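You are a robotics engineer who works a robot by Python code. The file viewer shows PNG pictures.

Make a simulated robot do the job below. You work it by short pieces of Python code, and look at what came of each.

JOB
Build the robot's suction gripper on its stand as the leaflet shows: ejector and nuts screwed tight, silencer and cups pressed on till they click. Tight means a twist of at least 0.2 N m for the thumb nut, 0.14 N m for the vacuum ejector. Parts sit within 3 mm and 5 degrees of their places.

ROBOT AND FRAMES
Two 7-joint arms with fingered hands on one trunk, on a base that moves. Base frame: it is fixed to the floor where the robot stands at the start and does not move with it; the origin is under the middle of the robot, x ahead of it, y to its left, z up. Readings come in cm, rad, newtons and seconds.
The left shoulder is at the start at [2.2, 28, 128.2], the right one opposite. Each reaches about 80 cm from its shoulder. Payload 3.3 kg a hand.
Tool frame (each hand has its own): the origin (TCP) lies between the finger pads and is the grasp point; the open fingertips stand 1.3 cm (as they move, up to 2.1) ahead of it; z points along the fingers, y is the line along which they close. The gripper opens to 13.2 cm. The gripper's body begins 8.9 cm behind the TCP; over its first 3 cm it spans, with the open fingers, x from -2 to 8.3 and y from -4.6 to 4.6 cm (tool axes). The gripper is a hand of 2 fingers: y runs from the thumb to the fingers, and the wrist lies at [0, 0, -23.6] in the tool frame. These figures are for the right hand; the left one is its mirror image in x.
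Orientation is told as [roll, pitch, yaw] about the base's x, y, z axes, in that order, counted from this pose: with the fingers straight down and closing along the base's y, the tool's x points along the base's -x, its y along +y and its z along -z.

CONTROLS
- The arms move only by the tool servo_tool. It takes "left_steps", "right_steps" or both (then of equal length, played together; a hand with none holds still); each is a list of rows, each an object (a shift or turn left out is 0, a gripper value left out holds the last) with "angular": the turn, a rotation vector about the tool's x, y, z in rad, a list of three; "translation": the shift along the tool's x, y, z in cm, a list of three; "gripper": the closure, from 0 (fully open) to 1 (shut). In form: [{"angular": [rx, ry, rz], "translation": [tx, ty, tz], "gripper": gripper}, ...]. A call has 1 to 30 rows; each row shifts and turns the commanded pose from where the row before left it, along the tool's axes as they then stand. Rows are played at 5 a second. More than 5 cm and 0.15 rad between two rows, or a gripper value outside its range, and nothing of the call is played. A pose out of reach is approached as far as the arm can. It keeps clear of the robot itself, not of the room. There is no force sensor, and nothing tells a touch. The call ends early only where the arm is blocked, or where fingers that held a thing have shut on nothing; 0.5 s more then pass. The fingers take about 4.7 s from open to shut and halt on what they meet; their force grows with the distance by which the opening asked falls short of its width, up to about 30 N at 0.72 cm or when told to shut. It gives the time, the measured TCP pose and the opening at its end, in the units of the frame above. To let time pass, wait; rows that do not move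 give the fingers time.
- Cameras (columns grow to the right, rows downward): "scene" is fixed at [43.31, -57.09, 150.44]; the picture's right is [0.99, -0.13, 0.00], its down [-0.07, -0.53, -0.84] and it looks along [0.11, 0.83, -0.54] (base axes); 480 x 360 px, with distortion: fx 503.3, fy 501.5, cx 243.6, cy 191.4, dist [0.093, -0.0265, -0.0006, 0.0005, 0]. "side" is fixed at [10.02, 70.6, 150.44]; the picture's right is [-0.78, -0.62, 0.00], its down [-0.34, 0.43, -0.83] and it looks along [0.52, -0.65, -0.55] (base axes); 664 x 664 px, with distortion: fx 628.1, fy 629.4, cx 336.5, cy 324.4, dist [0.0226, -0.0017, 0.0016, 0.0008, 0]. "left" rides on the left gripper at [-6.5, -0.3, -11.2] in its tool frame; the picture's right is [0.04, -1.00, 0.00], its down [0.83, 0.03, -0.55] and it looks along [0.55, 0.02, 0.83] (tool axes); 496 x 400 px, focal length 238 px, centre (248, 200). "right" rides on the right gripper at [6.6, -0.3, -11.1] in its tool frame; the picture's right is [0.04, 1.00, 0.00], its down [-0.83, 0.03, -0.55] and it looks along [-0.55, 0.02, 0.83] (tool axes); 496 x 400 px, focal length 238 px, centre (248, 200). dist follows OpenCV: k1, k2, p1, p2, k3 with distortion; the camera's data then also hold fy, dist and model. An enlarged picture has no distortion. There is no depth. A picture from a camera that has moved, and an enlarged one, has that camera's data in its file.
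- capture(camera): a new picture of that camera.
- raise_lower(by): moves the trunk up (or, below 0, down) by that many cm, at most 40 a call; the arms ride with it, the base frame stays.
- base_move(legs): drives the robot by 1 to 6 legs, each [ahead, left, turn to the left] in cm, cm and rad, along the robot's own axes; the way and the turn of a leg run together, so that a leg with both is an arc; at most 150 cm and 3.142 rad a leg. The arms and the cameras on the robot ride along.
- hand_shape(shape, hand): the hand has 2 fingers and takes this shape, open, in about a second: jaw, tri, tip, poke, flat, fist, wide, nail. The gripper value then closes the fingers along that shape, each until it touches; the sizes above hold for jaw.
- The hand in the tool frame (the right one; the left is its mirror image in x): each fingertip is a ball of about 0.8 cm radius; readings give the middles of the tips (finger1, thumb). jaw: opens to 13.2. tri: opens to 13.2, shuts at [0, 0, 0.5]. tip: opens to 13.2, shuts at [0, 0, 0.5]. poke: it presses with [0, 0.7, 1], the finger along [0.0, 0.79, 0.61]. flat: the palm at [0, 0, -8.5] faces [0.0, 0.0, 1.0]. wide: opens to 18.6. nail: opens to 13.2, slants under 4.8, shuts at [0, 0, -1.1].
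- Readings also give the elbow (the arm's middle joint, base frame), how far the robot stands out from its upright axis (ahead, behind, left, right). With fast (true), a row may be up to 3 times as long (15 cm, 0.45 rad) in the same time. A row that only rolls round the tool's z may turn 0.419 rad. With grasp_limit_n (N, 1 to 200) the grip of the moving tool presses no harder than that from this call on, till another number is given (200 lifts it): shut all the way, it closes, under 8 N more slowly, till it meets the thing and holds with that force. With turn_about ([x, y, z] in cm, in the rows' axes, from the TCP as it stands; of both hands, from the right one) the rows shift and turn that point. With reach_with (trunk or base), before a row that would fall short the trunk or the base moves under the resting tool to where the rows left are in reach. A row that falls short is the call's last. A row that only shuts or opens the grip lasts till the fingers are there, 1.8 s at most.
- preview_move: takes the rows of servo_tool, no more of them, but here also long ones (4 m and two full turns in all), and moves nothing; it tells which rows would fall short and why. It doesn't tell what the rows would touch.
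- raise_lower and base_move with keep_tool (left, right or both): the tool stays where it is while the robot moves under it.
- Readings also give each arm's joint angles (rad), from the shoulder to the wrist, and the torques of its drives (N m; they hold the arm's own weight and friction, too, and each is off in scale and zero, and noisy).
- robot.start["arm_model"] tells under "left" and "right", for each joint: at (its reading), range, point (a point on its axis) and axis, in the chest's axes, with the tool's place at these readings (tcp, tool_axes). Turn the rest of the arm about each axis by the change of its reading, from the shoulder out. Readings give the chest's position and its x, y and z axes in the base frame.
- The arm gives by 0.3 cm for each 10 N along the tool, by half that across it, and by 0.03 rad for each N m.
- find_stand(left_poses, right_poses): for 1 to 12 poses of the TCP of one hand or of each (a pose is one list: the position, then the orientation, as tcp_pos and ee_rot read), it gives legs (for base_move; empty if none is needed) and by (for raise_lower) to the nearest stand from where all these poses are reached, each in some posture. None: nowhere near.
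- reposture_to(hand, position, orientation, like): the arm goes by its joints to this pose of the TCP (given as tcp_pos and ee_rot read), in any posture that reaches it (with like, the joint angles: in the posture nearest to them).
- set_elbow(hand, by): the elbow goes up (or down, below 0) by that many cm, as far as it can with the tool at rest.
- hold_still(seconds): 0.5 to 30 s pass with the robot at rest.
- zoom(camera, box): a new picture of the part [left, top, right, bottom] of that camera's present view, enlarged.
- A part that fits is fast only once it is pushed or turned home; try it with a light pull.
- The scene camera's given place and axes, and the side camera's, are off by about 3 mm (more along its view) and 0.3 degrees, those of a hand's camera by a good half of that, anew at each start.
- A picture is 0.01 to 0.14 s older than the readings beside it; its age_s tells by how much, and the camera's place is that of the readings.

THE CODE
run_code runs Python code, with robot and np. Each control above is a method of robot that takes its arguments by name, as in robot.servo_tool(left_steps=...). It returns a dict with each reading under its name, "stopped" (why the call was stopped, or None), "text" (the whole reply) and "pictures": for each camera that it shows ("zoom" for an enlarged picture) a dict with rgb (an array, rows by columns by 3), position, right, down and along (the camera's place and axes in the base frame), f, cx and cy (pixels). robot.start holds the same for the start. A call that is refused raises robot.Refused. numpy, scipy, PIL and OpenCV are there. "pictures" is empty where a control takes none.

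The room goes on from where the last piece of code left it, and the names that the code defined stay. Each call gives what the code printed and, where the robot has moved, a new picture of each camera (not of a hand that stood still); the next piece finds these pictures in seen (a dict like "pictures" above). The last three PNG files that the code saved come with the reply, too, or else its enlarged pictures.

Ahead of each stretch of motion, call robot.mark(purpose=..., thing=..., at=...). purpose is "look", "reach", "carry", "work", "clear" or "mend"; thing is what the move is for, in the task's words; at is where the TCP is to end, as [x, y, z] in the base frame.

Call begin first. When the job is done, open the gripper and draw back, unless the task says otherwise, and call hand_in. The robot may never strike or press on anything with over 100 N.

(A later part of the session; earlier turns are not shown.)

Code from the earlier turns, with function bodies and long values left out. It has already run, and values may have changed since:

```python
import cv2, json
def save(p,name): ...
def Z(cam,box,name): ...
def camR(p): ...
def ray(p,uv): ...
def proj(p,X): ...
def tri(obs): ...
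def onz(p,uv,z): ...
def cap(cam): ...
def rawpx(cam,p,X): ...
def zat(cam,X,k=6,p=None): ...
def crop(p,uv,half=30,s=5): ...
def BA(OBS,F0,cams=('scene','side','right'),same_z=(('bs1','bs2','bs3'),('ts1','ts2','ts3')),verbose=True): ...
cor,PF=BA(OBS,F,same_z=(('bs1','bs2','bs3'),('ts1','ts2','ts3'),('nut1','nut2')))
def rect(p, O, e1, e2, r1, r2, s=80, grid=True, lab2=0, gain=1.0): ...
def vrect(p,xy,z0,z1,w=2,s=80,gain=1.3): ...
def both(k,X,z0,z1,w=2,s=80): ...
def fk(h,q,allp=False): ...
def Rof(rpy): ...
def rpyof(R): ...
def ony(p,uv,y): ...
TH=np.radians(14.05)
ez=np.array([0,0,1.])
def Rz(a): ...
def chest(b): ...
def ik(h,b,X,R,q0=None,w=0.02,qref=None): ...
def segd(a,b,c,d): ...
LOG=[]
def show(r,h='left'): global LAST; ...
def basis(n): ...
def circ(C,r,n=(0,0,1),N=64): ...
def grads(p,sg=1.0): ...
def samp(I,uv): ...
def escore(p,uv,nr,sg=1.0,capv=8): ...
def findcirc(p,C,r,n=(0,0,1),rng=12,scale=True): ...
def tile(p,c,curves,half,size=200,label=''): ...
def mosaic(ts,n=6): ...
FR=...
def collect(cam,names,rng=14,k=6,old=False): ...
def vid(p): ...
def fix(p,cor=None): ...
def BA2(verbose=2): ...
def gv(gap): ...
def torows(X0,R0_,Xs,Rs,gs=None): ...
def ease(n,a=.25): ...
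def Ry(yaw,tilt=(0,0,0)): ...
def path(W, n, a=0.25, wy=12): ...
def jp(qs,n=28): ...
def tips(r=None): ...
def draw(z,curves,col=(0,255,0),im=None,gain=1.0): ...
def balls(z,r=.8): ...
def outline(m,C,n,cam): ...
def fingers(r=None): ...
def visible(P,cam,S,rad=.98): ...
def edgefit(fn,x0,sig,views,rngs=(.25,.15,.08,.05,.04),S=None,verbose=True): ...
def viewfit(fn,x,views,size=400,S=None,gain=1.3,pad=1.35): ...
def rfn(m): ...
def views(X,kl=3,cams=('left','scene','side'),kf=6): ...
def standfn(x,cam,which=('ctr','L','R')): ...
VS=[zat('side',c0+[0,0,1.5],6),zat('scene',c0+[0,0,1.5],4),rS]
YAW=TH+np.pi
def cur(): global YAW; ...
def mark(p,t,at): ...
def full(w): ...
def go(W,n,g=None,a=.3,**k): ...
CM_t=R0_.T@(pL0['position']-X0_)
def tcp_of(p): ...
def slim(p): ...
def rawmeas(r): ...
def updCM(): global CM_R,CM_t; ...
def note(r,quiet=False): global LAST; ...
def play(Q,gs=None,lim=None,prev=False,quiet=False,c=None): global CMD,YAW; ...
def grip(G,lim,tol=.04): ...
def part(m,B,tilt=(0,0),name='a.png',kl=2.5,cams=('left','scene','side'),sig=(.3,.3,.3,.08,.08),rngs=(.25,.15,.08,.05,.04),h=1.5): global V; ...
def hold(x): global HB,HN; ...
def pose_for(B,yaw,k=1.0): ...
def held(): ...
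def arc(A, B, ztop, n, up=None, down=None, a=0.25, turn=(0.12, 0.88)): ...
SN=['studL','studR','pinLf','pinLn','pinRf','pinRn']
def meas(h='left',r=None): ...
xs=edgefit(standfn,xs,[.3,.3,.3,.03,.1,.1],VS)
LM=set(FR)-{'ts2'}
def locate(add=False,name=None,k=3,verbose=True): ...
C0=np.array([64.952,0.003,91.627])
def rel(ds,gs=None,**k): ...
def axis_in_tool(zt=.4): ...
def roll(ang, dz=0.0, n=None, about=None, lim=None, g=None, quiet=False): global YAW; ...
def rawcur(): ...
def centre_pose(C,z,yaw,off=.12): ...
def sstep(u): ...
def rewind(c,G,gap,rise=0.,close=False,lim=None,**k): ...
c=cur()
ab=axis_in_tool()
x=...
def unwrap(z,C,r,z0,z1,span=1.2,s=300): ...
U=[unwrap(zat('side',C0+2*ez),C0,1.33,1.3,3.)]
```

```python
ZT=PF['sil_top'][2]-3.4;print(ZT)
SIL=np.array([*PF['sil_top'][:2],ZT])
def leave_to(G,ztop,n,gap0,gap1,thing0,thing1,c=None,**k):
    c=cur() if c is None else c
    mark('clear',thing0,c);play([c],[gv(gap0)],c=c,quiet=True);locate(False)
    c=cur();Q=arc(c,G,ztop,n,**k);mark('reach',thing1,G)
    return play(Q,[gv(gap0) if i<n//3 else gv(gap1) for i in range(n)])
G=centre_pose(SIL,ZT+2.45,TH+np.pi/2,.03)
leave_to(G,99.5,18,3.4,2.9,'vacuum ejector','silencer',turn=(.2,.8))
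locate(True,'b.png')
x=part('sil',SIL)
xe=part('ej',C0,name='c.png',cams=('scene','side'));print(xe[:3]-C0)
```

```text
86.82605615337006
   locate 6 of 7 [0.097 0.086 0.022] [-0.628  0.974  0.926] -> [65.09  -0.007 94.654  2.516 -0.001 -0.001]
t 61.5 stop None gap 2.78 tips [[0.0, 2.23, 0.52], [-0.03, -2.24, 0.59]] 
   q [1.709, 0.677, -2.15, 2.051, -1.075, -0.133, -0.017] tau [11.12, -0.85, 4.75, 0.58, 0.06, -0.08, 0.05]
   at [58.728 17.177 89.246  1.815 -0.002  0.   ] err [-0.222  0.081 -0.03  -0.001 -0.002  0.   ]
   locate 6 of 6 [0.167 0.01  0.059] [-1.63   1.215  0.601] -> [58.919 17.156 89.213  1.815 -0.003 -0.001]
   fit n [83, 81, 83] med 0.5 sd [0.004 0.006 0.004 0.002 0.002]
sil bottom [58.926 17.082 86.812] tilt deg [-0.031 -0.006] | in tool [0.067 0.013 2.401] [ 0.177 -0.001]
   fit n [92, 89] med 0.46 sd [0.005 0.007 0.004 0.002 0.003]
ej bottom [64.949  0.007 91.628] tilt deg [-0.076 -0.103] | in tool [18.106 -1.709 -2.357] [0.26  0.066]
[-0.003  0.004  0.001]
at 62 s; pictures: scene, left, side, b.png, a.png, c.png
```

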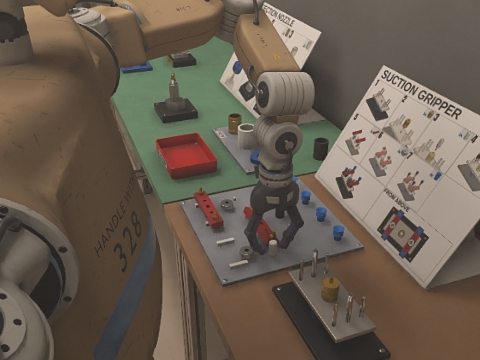

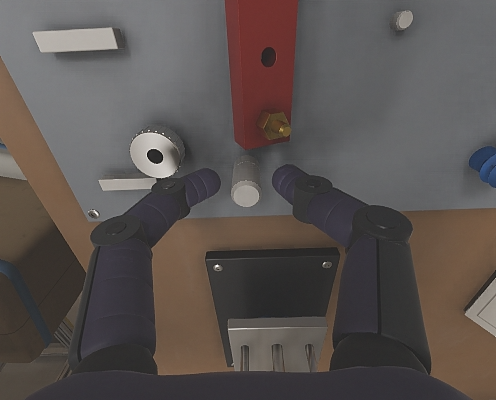

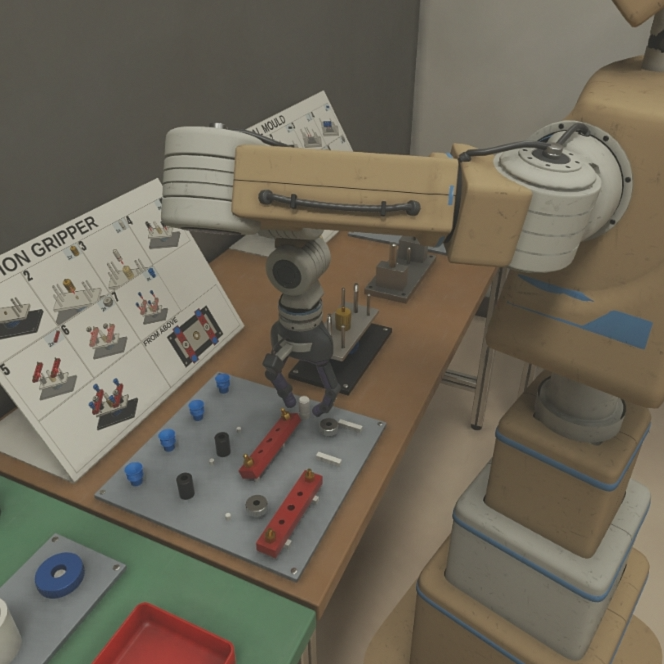

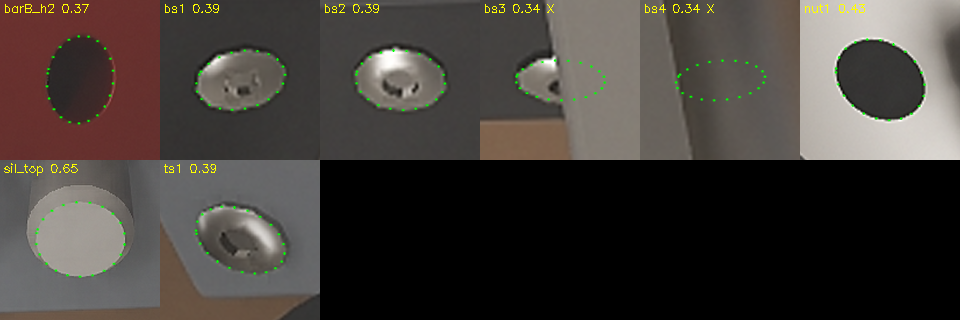

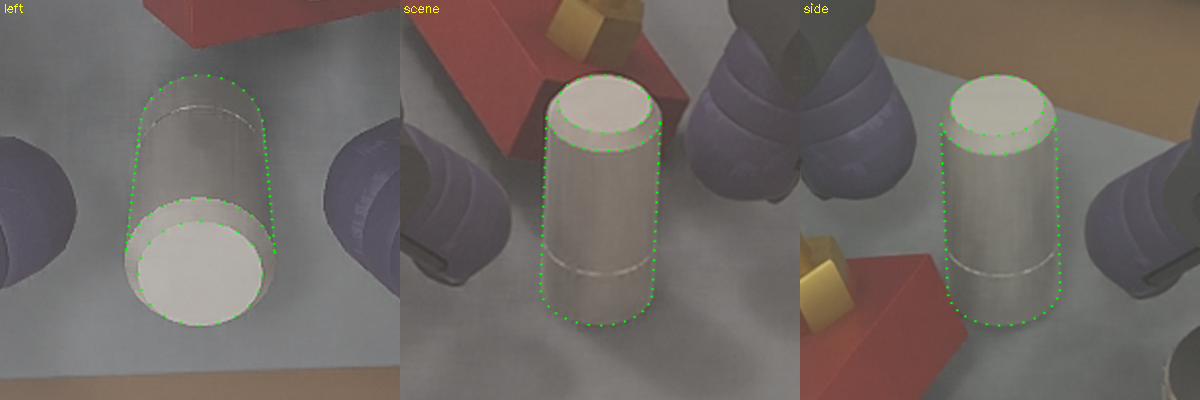

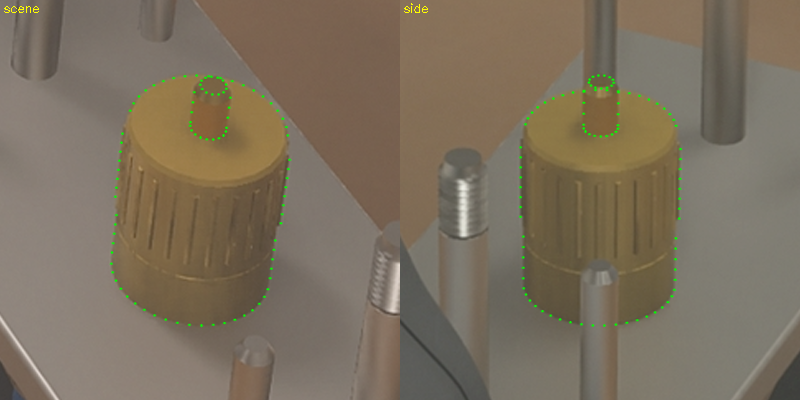

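```python
def ballfit(name=None):
    X,R=meas();Vb=views(X+[0,0,-.5],2.5);out=[];ims=[]
    for z in Vb: z['S']=None
    for t,r0 in zip(LAST['left_fingertips'],(.78,.86)):
        dd=R@np.array([0,-np.sign(t[1])*.75,.66])
        def fn(x,cam):
            C=X+R@x[:3];w=cam-C;w/=np.linalg.norm(w);a=dd-w*(dd@w);a/=np.linalg.norm(a);b=np.cross(w,a);A=np.linspace(-1.15,1.15,24)[:,None]
            return C+x[3]*(a*np.cos(A)+b*np.sin(A)),-a*np.sin(A)+b*np.cos(A)
        xb=edgefit(fn,[*t,r0],[.2,.2,.2,.03],Vb,(.15,.1,.06,.05),verbose=False);out.append(xb);print(xb,t);ims.append(viewfit(fn,xb,Vb,300,pad=2))
    if name: save(np.vstack(ims),name)
    return out
ballfit('a.png')
SIGV=np.array([.08,.08,.08,.002,.002,.002])
BA2(1);updCM();print(CM_t)
ballfit()
x=part('sil',x[:3],name=None)
```

```text
[0.011 2.278 0.424 0.825] [0.0, 2.23, 0.52]
[ 0.003 -2.254  0.367  0.856] [-0.03, -2.24, 0.59]
rms 0.30553576728120035 outl []
scene [-0.149  0.219 -0.303] [-0.492  2.427  0.136] sd [0.096 0.113 0.161] [0.551 1.055 0.847]
side [ 0.012 -0.376  0.057] [ 2.525 -0.339 -1.802] sd [0.105 0.121 0.177] [0.669 1.039 0.844]
left [0.072 0.045 0.028] [-0.588  0.726  0.769] sd [0.032 0.072 0.105] [0.754 0.924 1.115]
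right [-0.142  0.021  0.334] [-1.281  1.349  1.062] sd [0.079 0.087 0.131] [1.382 1.427 1.416]
right [ 21.65  -3.4  126.26] [ 0.026 -0.033  0.065] [-1.028  0.667  0.717]
left [ 63.65  17.12 126.63] [-0.039 -0.007  0.023] [-0.2   -0.292 -0.216]
right [ 48.61 -13.67 126.15] [-0.076  0.041 -0.032] [-0.021  0.41   0.148]
left [ 57.54  19.88 105.18] [ 0.022 -0.03  -0.12 ] [0.358 0.234 0.569]
left [ 57.62  20.08 101.15] [-0.007 -0.063 -0.028] [ 0.413 -2.426  1.306]
left [ 62.27  -6.22 107.17] [0.005 0.095 0.018] [ 2.425 -0.245 -0.194]
left [ 62.32  -5.84 106.75] [-0.013 -0.019 -0.035] [-1.136 -0.049  0.689]
left [ 62.39  -5.95 106.34] [-0.004 -0.008  0.02 ] [ 0.197 -1.522  0.253]
left [ 62.37  -6.06 106.15] [-0.015  0.017  0.072] [-1.208  0.747  1.324]
left [ 64.96   6.69 105.99] [-0.012  0.049  0.016] [  0.033   5.03  -12.914]
left [ 57.45  23.59 100.43] [ 0.102 -0.009  0.019] [-1.148  0.58   0.885]
bs2 [58.34   7.693 87.114] [0.034 0.032 0.128]
ts1 [48.984 11.338 86.905] [0.041 0.035 0.128]
[ -6.573  -0.264 -11.182]
[-0.023  2.276  0.436  0.825] [0.0, 2.23, 0.52]
[-0.038 -2.254  0.377  0.853] [-0.03, -2.24, 0.59]
   fit n [83, 82, 83] med 0.52 sd [0.004 0.006 0.004 0.002 0.002]
sil bottom [58.886 17.1   86.833] tilt deg [-0.05   0.044] | in tool [0.027 0.008 2.412] [0.102 0.027]
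at 62 s; pictures: a.png
```

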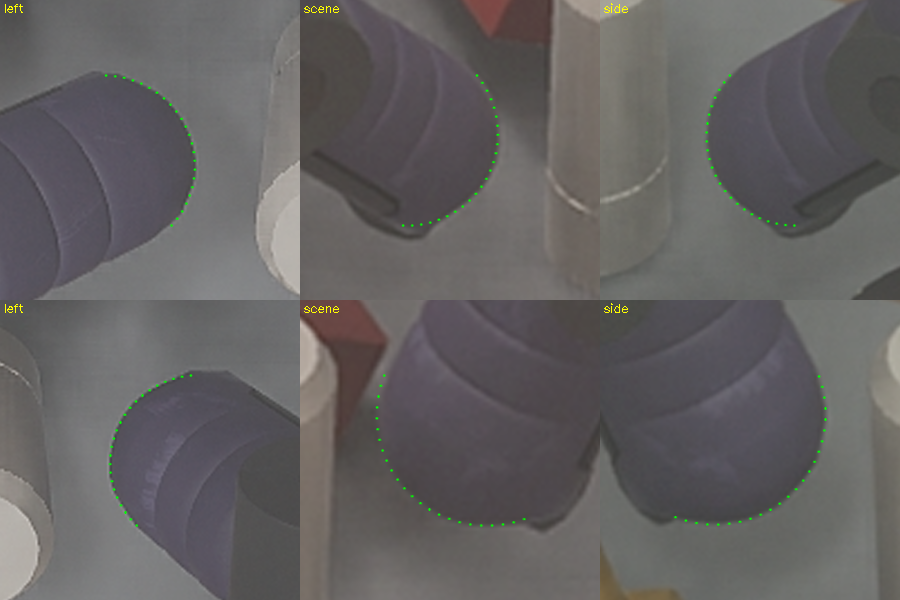

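```python
CM_t=CM_t+[.03,-.01,0]
xs=edgefit(standfn,xs,[.3,.3,.3,.03,.1,.1],VS);print(xs,np.mean([PF[n] for n in SN],0))
xe=part('ej',xs[:3],name=None,cams=('scene','side'))
C0=np.array([*((xs[:2]+np.mean([PF[n] for n in SN],0)[:2])/2),xs[2]]);ZT=PF['sil_top'][2]-3.41;print(C0,ZT)
su=np.array([np.cos(xs[3]),np.sin(xs[3]),0]);sv=np.cross(ez,su)
LM-={'sil_top'}
play([cur()],[1],20);locate()
x=part('sil',x[:3])
```

```text
fit n [447, 455, 442] med 0.71 sd [0.001 0.001 0.002 0.    0.002 0.002]
[64.909  0.043 91.644  0.245  5.404  2.404] [64.909  0.034 96.407]
   fit n [93, 92] med 0.45 sd [0.004 0.006 0.004 0.002 0.003]
ej bottom [64.899  0.035 91.639] tilt deg [0.019 0.005] | in tool [18.081 -1.735 -2.344] [ 0.157 -0.03 ]
[64.909  0.039 91.644] 86.83721979334503
t 62.8 stop None gap 1.25 tips [[0.0, 1.47, 0.55], [-0.04, -1.35, 0.37]] 
   q [1.709, 0.677, -2.15, 2.051, -1.075, -0.133, -0.017] tau [11.37, -0.42, 4.69, 0.74, 0.06, -0.04, 0.04]
   at [58.757 17.155 89.248  1.814 -0.002  0.   ] err [-0.111 -0.007  0.004  0.001  0.001  0.001]
   locate 4 of 4 [0.1   0.024 0.039] [-1.     0.969  0.877] -> [58.878 17.126 89.235  1.814 -0.002 -0.001]
   fit n [57, 63, 62] med 0.46 sd [0.005 0.006 0.004 0.002 0.002]
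sil bottom [58.835 17.077 86.963] tilt deg [-0.864 -0.245] | in tool [0.031 0.055 2.272] [0.178 0.874]
at 63 s; pictures: scene, left, side, a.png
```

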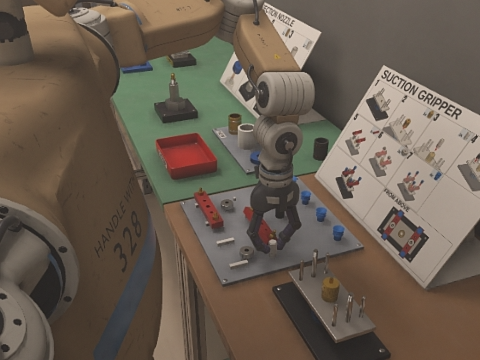

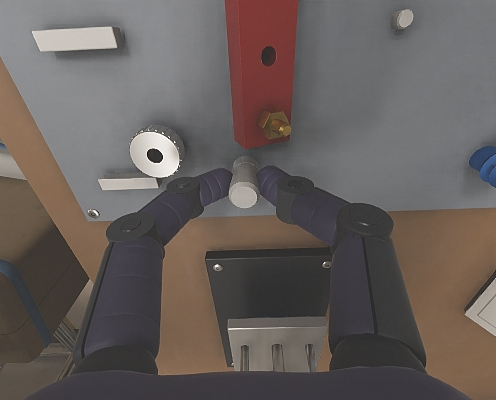

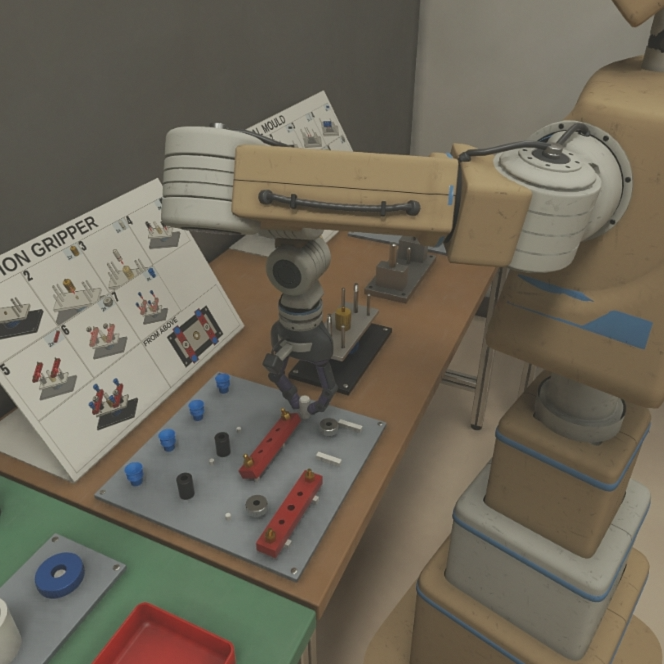

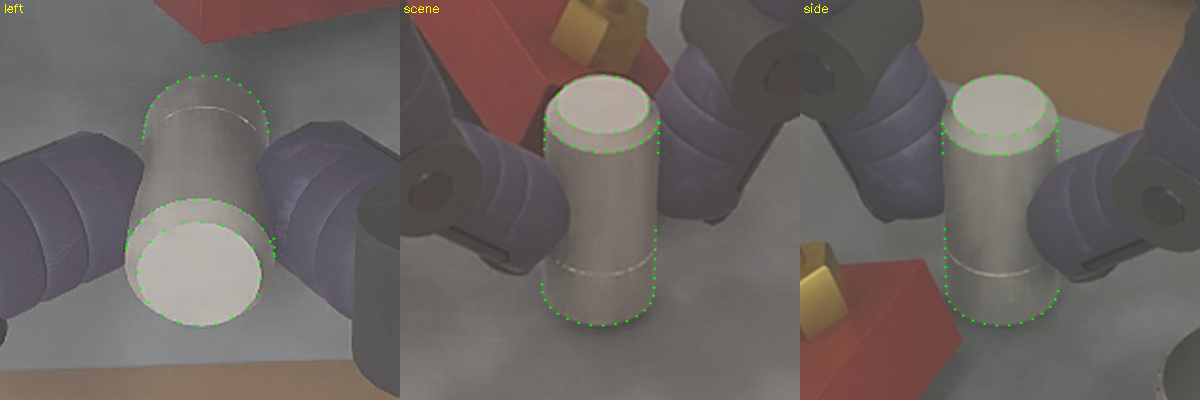

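```python
hold(x);NIP=C0+[0,0,3.2]
G=pose_for(C0+[0,0,4.1+.4],TH+np.pi/2)
mark('carry','silencer',G);play(arc(cur(),G,100.3,17));locate()
x=part('sil',*held());print(x[:3]-NIP)
```

```text
t 66.5 stop None gap 1.24 tips [[0.0, 1.47, 0.55], [-0.04, -1.35, 0.37]] 
   q [1.864, 0.119, -1.962, 1.641, -1.192, 0.269, 0.188] tau [13.35, 1.18, 5.13, -0.76, 0.14, -0.14, 0.02]
   at [65.095  0.26  98.468  1.814 -0.001  0.015] err [ 0.109  0.162  0.053 -0.002  0.005  0.001]
   locate 6 of 6 [-0.107  0.14   0.063] [-0.729 -1.712  0.714] -> [65.002  0.077 98.5    1.813 -0.002  0.016]
   fit n [57, 66, 64] med 0.45 sd [0.004 0.006 0.004 0.002 0.002]
sil bottom [64.926  0.032 96.224] tilt deg [-0.216 -0.427] | in tool [0.029 0.049 2.277] [0.268 1.221]
[ 0.017 -0.006  1.38 ]
at 67 s; pictures: scene, left, side, a.png
```

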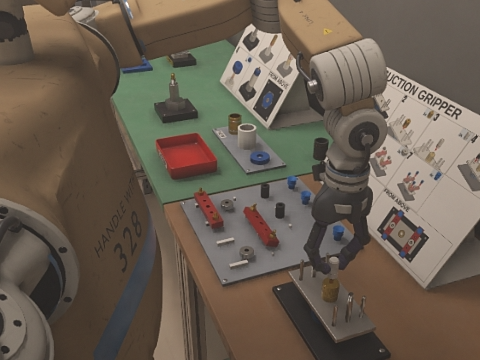

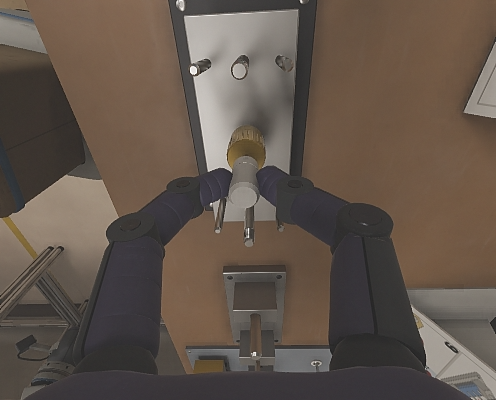

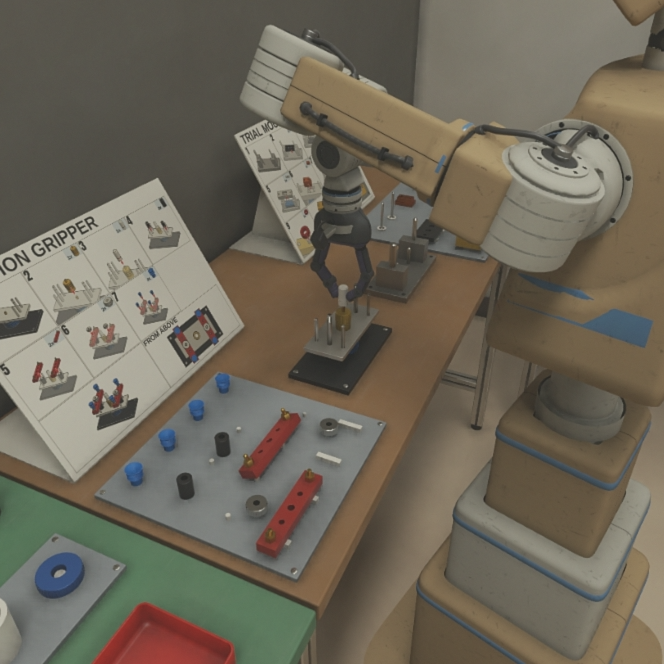

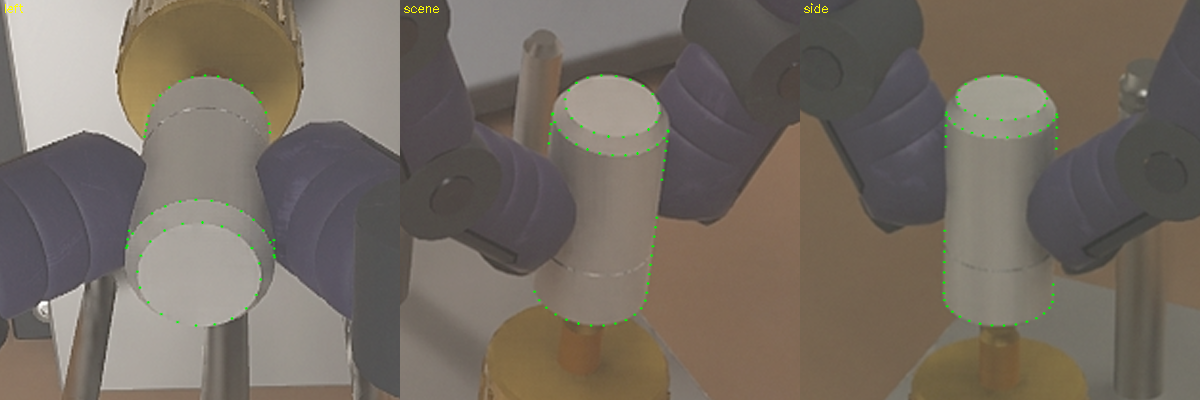

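```python
hold(x);zc=cur()[2]
def down(d,n,dx=(0,0),**k):
    u=ease(n,.3);return rel([[dx[0]*min(1,3*t),dx[1]*min(1,3*t),-d*t] for t in u],**k)
down(1.38,5);zc-=1.38;locate()
x=part('sil',*held());print(x[:3]-NIP,'lag',cur()[2]-zc)
```

```text
t 67.8 stop None gap 1.26 tips [[0.0, 1.47, 0.55], [0.01, -1.19, 0.34]] 
   q [1.834, 0.112, -1.976, 1.625, -1.176, 0.246, 0.18] tau [12.85, 1.32, 4.65, -0.69, 0.39, -0.49, 0.05]
   at [65.05  -0.017 97.059  1.813 -0.004  0.015] err [ 0.048 -0.094 -0.061  0.    -0.002 -0.001]
   locate 6 of 6 [ 0.054  0.054 -0.139] [-0.149 -0.693  0.647] -> [65.091  0.023 97.204  1.812 -0.005  0.015]
   fit n [54, 62, 62] med 0.44 sd [0.005 0.006 0.004 0.002 0.002]
sil bottom [64.939  0.06  94.975] tilt deg [ 1.022 -2.433] | in tool [-0.075  0.104  2.231] [2.66 0.47]
[0.03  0.022 0.131] lag 0.08462995559126796
at 68 s; pictures: scene, left, side, a.png
```

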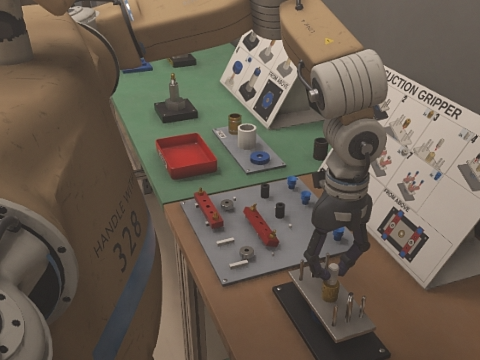

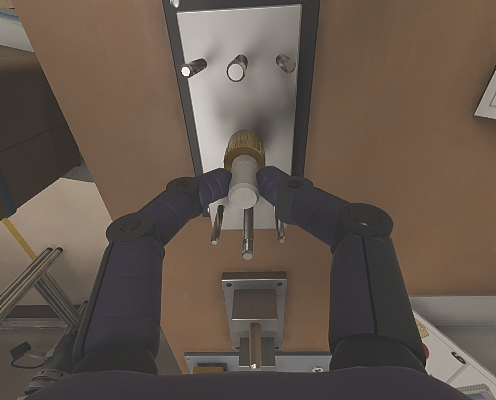

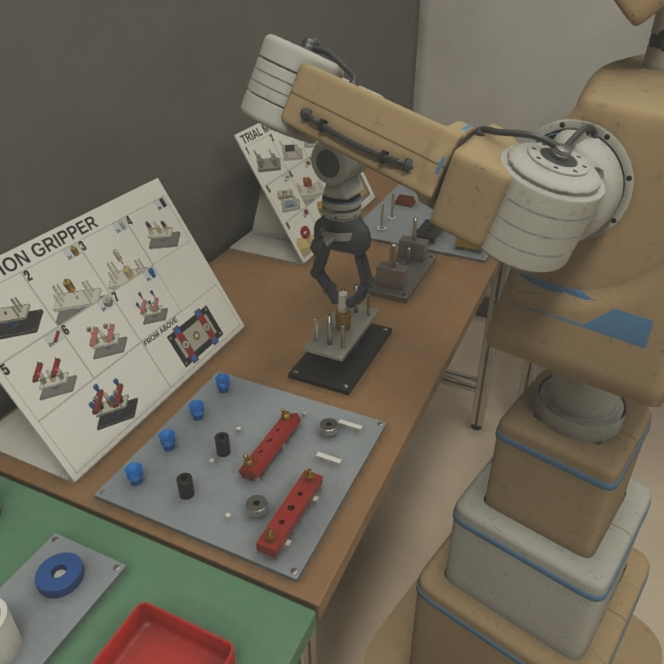

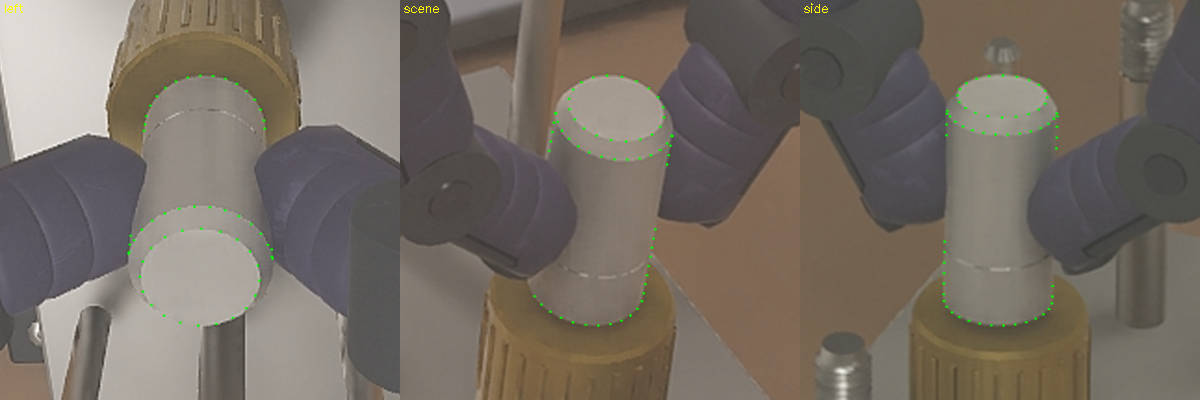

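```python
hold(x);mark('work','silencer',cur()-[0,0,.15,0,0,0])
rel([[-.06,.07,-.08],[-.1,.1,-.22],[-.13,.12,-.36]]);zc-=.36;locate()
x=part('sil',*held());print(x[:3]-NIP,'lag',cur()[2]-zc)
```

```text
t 68.6 stop None gap 1.31 tips [[0.0, 1.47, 0.55], [0.01, -1.19, 0.34]] 
   q [1.831, 0.119, -1.976, 1.634, -1.173, 0.236, 0.182] tau [10.01, 0.88, 2.57, -0.01, -0.02, -0.25, 0.03]
   at [64.976  0.123 96.973  1.814 -0.006  0.013] err [ 0.015 -0.02   0.129  0.002 -0.002 -0.002]
   locate 6 of 6 [ 0.048  0.064 -0.038] [-0.15  -1.029  1.346] -> [65.019  0.097 97.041  1.812 -0.007  0.013]
   fit n [54, 62, 60] med 0.43 sd [0.004 0.006 0.003 0.002 0.002]
sil bottom [64.906  0.032 94.857] tilt deg [-0.117 -0.02 ] | in tool [0.029 0.093 2.186] [0.176 0.933]
[-0.003 -0.006  0.012] lag 0.2809758148651724
at 69 s; pictures: scene, side, a.png
```

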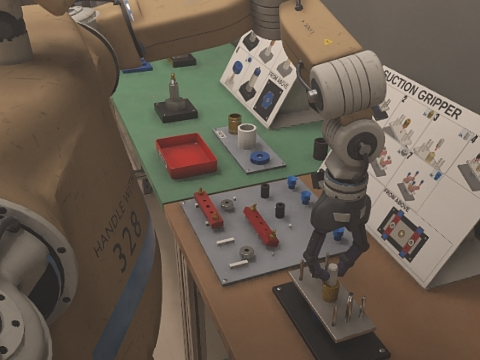

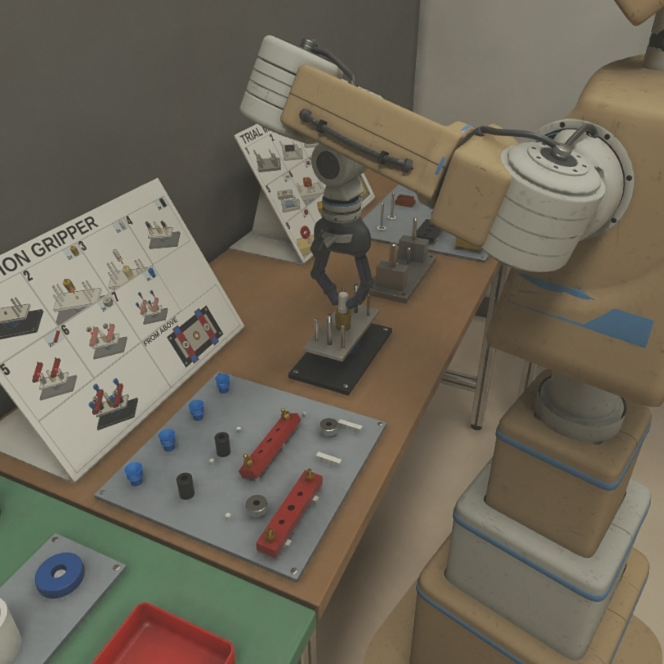

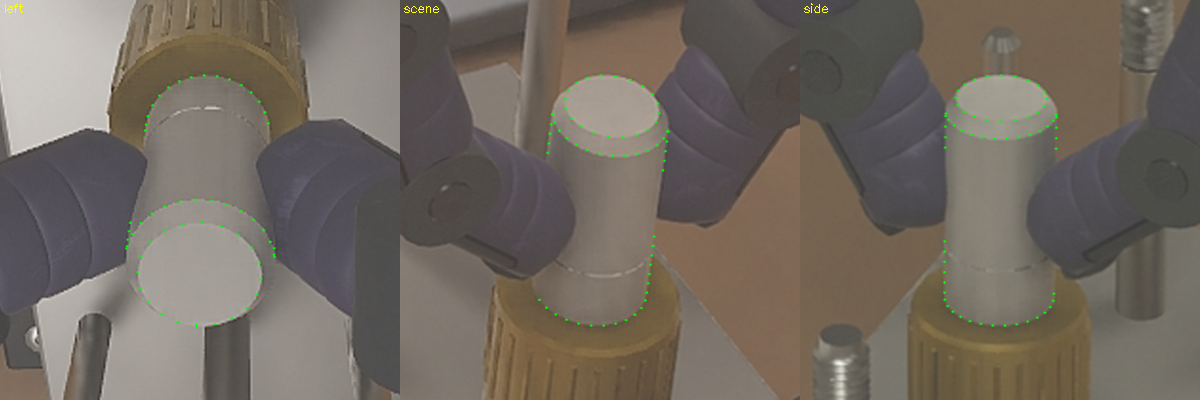

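```python
rel([[.02,-.02,.25],[.04,-.04,.52]]);zc+=.52;locate()
x=part('sil',x[:3]);print(x[:3]-NIP,'lag',cur()[2]-zc)
```

```text
t 69.4 stop None gap 1.32 tips [[0.0, 1.47, 0.55], [-0.05, -1.24, 0.46]] 
   q [1.833, 0.117, -1.974, 1.634, -1.178, 0.241, 0.183] tau [14.48, 0.99, 5.08, -0.9, -0.18, -0.39, 0.07]
   at [64.975  0.062 97.148  1.812 -0.004  0.015] err [-0.084  0.006 -0.412 -0.     0.002  0.002]
   locate 6 of 6 [ 0.06  -0.049  0.01 ] [ 0.183 -0.206  0.244] -> [65.023  0.11  97.111  1.812 -0.004  0.015]
   fit n [55, 62, 63] med 0.43 sd [0.005 0.005 0.003 0.002 0.002]
sil bottom [64.913  0.038 94.863] tilt deg [-0.072 -0.035] | in tool [0.042 0.09  2.25 ] [0.049 0.961]
[ 0.004 -0.001  0.019] lag -0.16883468361230314
at 69 s; pictures: scene, side, a.png
```

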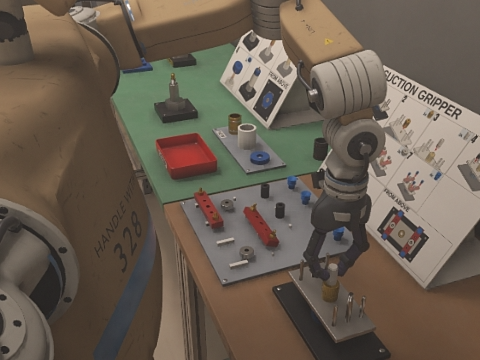

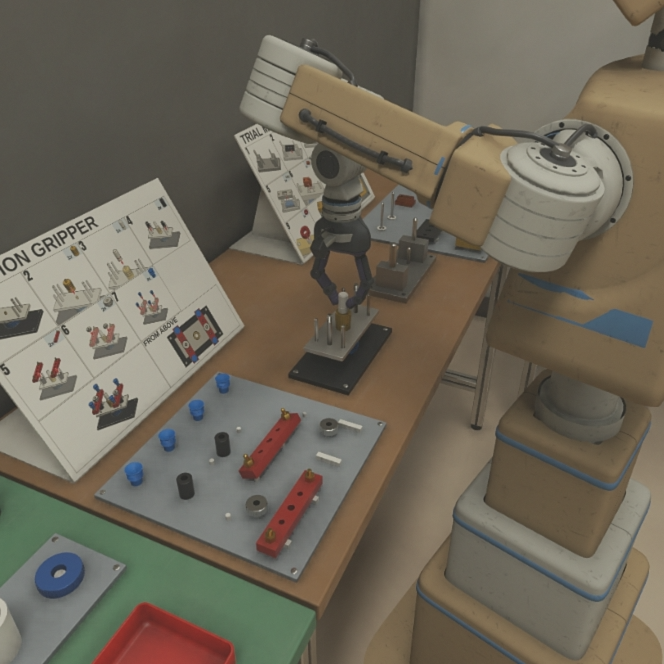

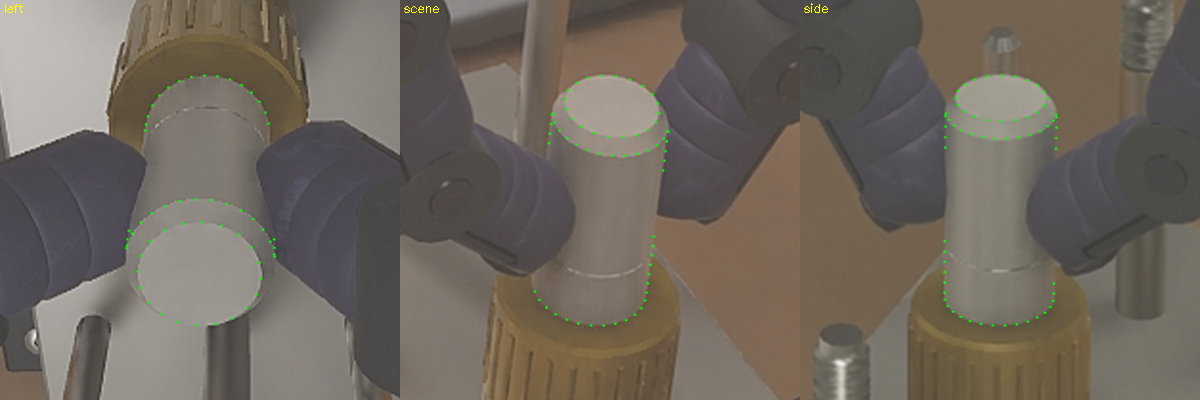

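```python
PF['sil2']=x[:3]+[0,0,3.4];FR['sil2']=.65;LM|={'sil2'}
YS=TH+np.pi-.524
B=np.array([*PF['sp1'][:2],ZT]);G=centre_pose(B,ZT+2.8,YS,.04)
leave_to(G,100,20,3.0,3.2,'silencer','spacer',turn=(.2,.8))
locate(False,'b.png')
x=part('sp',B)
xe=part('sil',NIP,name='c.png',cams=('scene','side'));print(xe[:3]-NIP);PF['sil2']=xe[:3]+[0,0,3.4]
```

```text
locate 8 of 8 [ 0.053 -0.06   0.005] [-0.955 -0.2    0.024] -> [65.053  0.134 97.145  1.813 -0.005  0.013]
t 74.8 stop None gap 3.2 tips [[-0.02, 2.37, 0.48], [0.04, -2.4, 0.55]] 
   q [1.747, 0.965, -2.189, 1.761, -1.079, 0.009, 0.49] tau [11.0, -1.35, 4.96, 0.11, 0.12, -0.14, 0.0]
   at [62.676 30.12  89.451  2.866 -0.004  0.002] err [-0.154  0.119 -0.187  0.004 -0.004  0.002]
   locate 9 of 9 [ 0.024 -0.018 -0.114] [-0.485 -1.556  0.108] -> [62.609 30.147 89.539  2.865 -0.005  0.002]
   fit n [80, 33, 82] med 0.42 sd [0.005 0.005 0.005 0.002 0.002]
sp bottom [62.817 29.96  86.832] tilt deg [0.008 0.081] | in tool [0.254 0.109 2.708] [-0.064  0.221]
   fit n [84, 82] med 0.44 sd [0.004 0.006 0.004 0.002 0.002]
sil bottom [64.896  0.044 94.867] tilt deg [ 0.072 -0.175] | in tool [10.402 28.367 -5.187] [0.067 0.451]
[-0.013  0.005  0.023]
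at 75 s; pictures: scene, left, side, b.png, a.png, c.png
```

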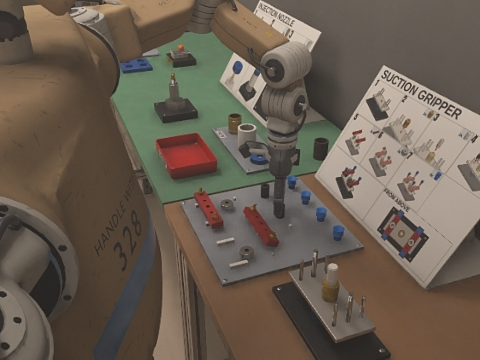

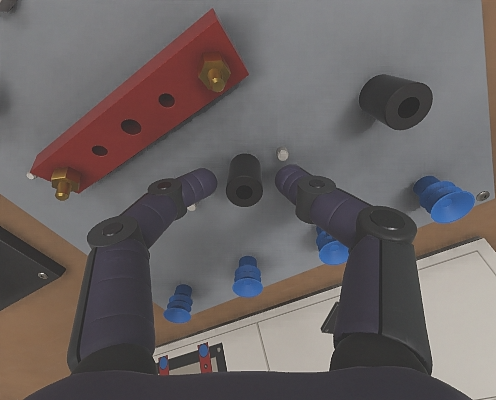

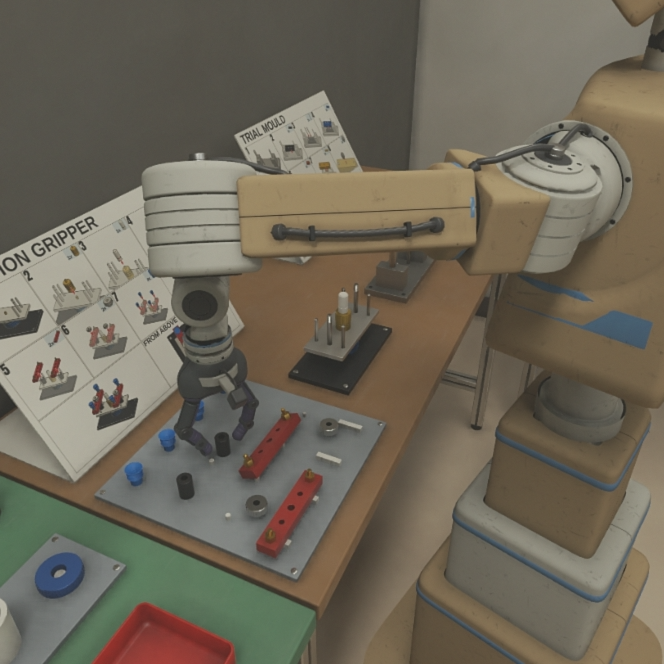

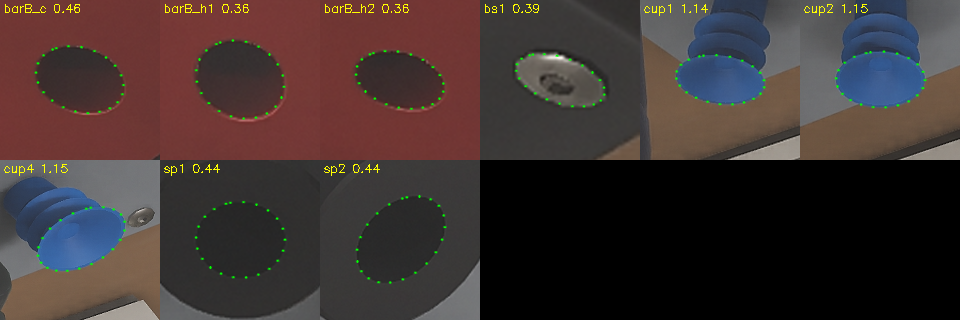

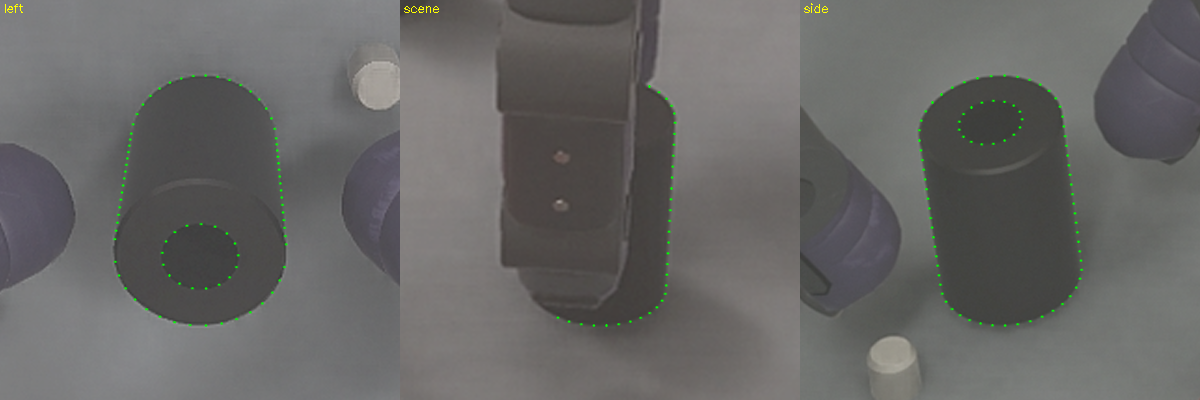

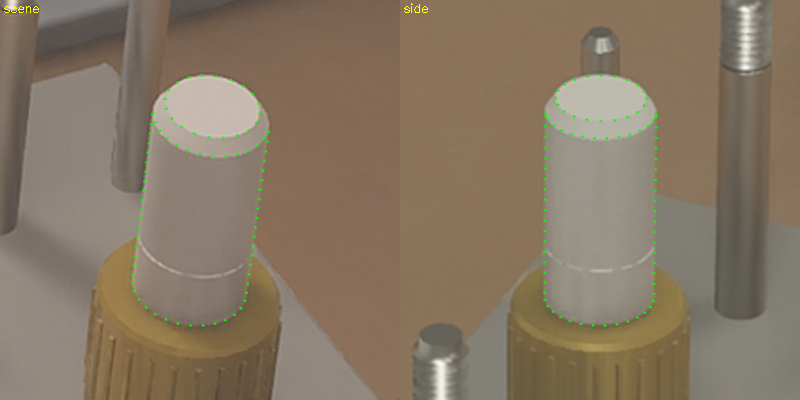

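```python
CP=cur().copy();OFF=[]
def RQ(q): return Ry(q[3],[q[4],q[5],0])
def play(Q,gs=None,lim=None,prev=False,quiet=False,c=None,off=None):
    global YAW,CP
    c=cur() if c is None else c;Q=np.array([full(q) for q in Q]);o0=CP-c
    Qc=Q+o0
    if off is not None:
        d=np.r_[0,np.cumsum(np.linalg.norm(np.diff(Q[:,:2],axis=0),axis=1))];Qc=Qc+(d/d[-1])[:,None]*(off-o0)
    rows=torows(CP[:3],RQ(CP),Qc[:,:3],[RQ(q) for q in Qc],gs)
    for d in rows:
        for k in('translation','angular'): d[k]=[0. if abs(v)<1e-7 else v for v in d[k]]
    if prev: print(robot.preview_move(left_steps=rows)['text']);return
    kw={} if lim is None else dict(grasp_limit_n=lim)
    r=robot.servo_tool(left_steps=rows,**kw);YAW=Q[-1][3];CP=Qc[-1].copy();note(r,quiet)
    if not quiet: print('   aim',Q[-1])
    if r['stopped']: print('STOPPED',r['stopped']);raise RuntimeError(r['text'])
    return r
def learn(): OFF.append((cur(),CP-cur()));print('   off',OFF[-1][1])
def offat(G):
    w=np.array([np.exp(-np.linalg.norm((p-G)[:2])/6)*1.15**i for i,(p,o) in enumerate(OFF)]);return (w[:,None]*np.array([o for p,o in OFF])).sum(0)/w.sum()
def leave_to(G,ztop,n,gap0,gap1,thing0,thing1,**k):
    c=cur();mark('clear',thing0,c);play([c],[gv(gap0)],quiet=True);locate(False)
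    Q=arc(cur(),G,ztop,n,**k);mark('reach',thing1,G)
    play(Q,[gv(gap0) if i<n//3 else gv(gap1) for i in range(n)],off=offat(G));locate();learn()
def carry(G,ztop,n,thing,**k):
    mark('carry',thing,G);play(arc(cur(),G,ztop,n,**k),off=offat(G));locate();learn()
def take(B,h,lim,yoff=.04,gain=.8,tol=.06):
    c=cur();G=centre_pose(B,B[2]+h,c[3],yoff);e=RQ(c).T@(G-c)[:3];print('   take: off in tool',e)
    if abs(e[0])>tol or abs(e[1])>.12 or abs(e[2])>.15:
        T=c.copy();T[:3]+=gain*(G-c)[:3];play([T,T],[None,1],lim)
    else: play([c],[1],lim)
    locate()
learn();LM-={'sp1'}
take(x[:3],2.8,10)
x=part('sp',x[:3])
```

```text
off [0. 0. 0. 0. 0. 0.]
   take: off in tool [ 0.251  0.083 -0.093]
t 76.4 stop None gap 1.63 tips [[0.08, 1.55, 0.45], [0.03, -1.49, 0.35]] 
   q [1.747, 0.96, -2.187, 1.756, -1.08, 0.01, 0.494] tau [11.01, -1.19, 4.96, 0.14, 0.03, -0.07, 0.04]
   aim [62.784 30.028 89.613  2.865 -0.005  0.002]
   locate 8 of 8 [0.103 0.052 0.084] [-1.039 -1.335 -0.472] -> [62.838 30.023 89.52   2.865 -0.004  0.001]
   fit n [55, 38, 58] med 0.39 sd [0.005 0.006 0.006 0.002 0.003]
sp bottom [62.827 29.958 86.924] tilt deg [-0.229  0.903] | in tool [0.006 0.054 2.597] [-0.444 -0.546]
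at 76 s; pictures: scene, left, side, a.png
```

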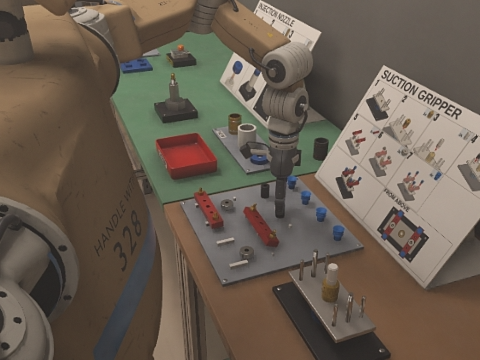

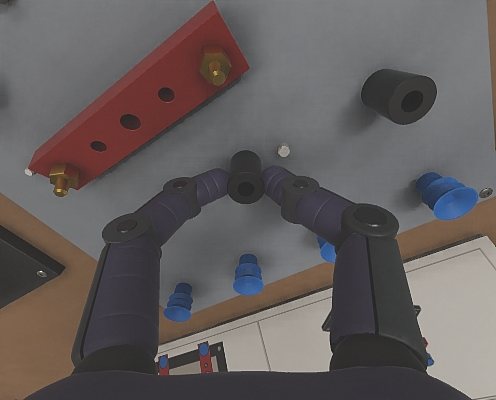

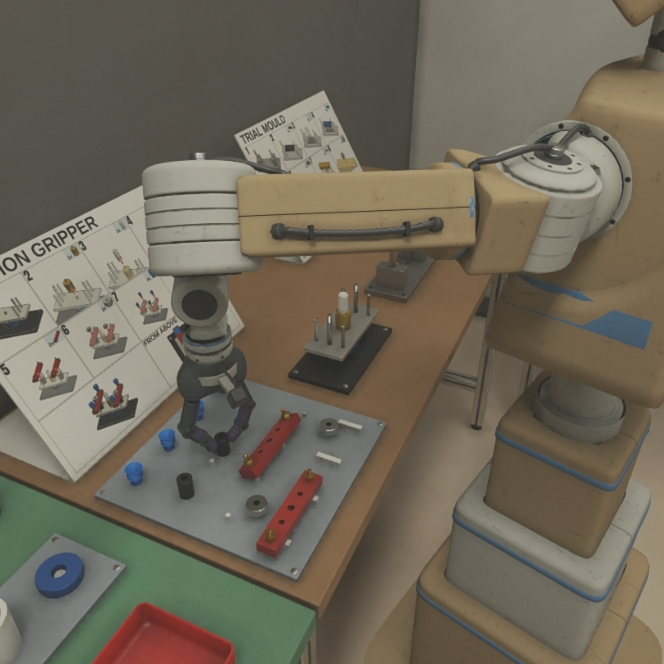

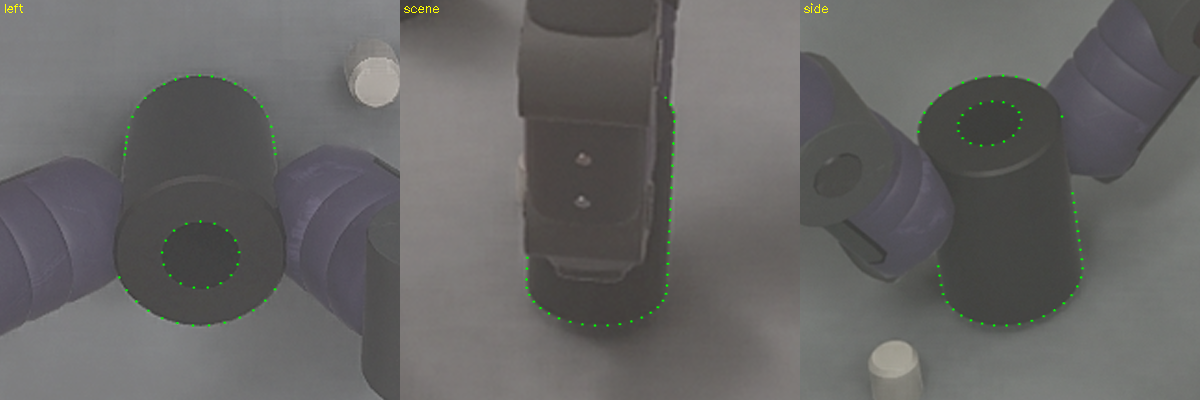

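```python
hold(x);learn()
ST={k:np.array([*PF['stud'+k][:2],C0[2]]) for k in'LR'}
G=pose_for(ST['R']+[0,0,5.7+.6],YS)
carry(G,101.5,22,'spacer')
x=part('sp',*held());print(x[:3]-ST['R'])
```

```text
off [-0.054  0.005  0.093  0.    -0.     0.001]
t 81.2 stop None gap 1.62 tips [[-0.02, 1.59, 0.47], [0.03, -1.49, 0.35]] 
   q [1.916, -0.089, -1.977, 1.419, -1.197, 0.398, 1.229] tau [13.38, 1.96, 4.77, -1.65, 0.11, -0.07, 0.01]
   aim [ 66.24   -5.182 100.541   2.863   0.011   0.005]
   locate 6 of 6 [0.058 0.115 0.036] [ 0.121 -1.635  2.813] -> [ 66.311  -5.306 100.594   2.857   0.012   0.005]
   off [-0.101  0.127 -0.002  0.006 -0.001  0.   ]
   fit n [56, 37, 61] med 0.46 sd [0.006 0.006 0.004 0.003 0.003]
sp bottom [66.28  -5.304 97.988] tilt deg [-0.267 -2.424] | in tool [-0.008  0.033  2.605] [-0.065  1.83 ]
[ 0.062 -0.098  6.344]
at 81 s; pictures: scene, left, side, a.png
```

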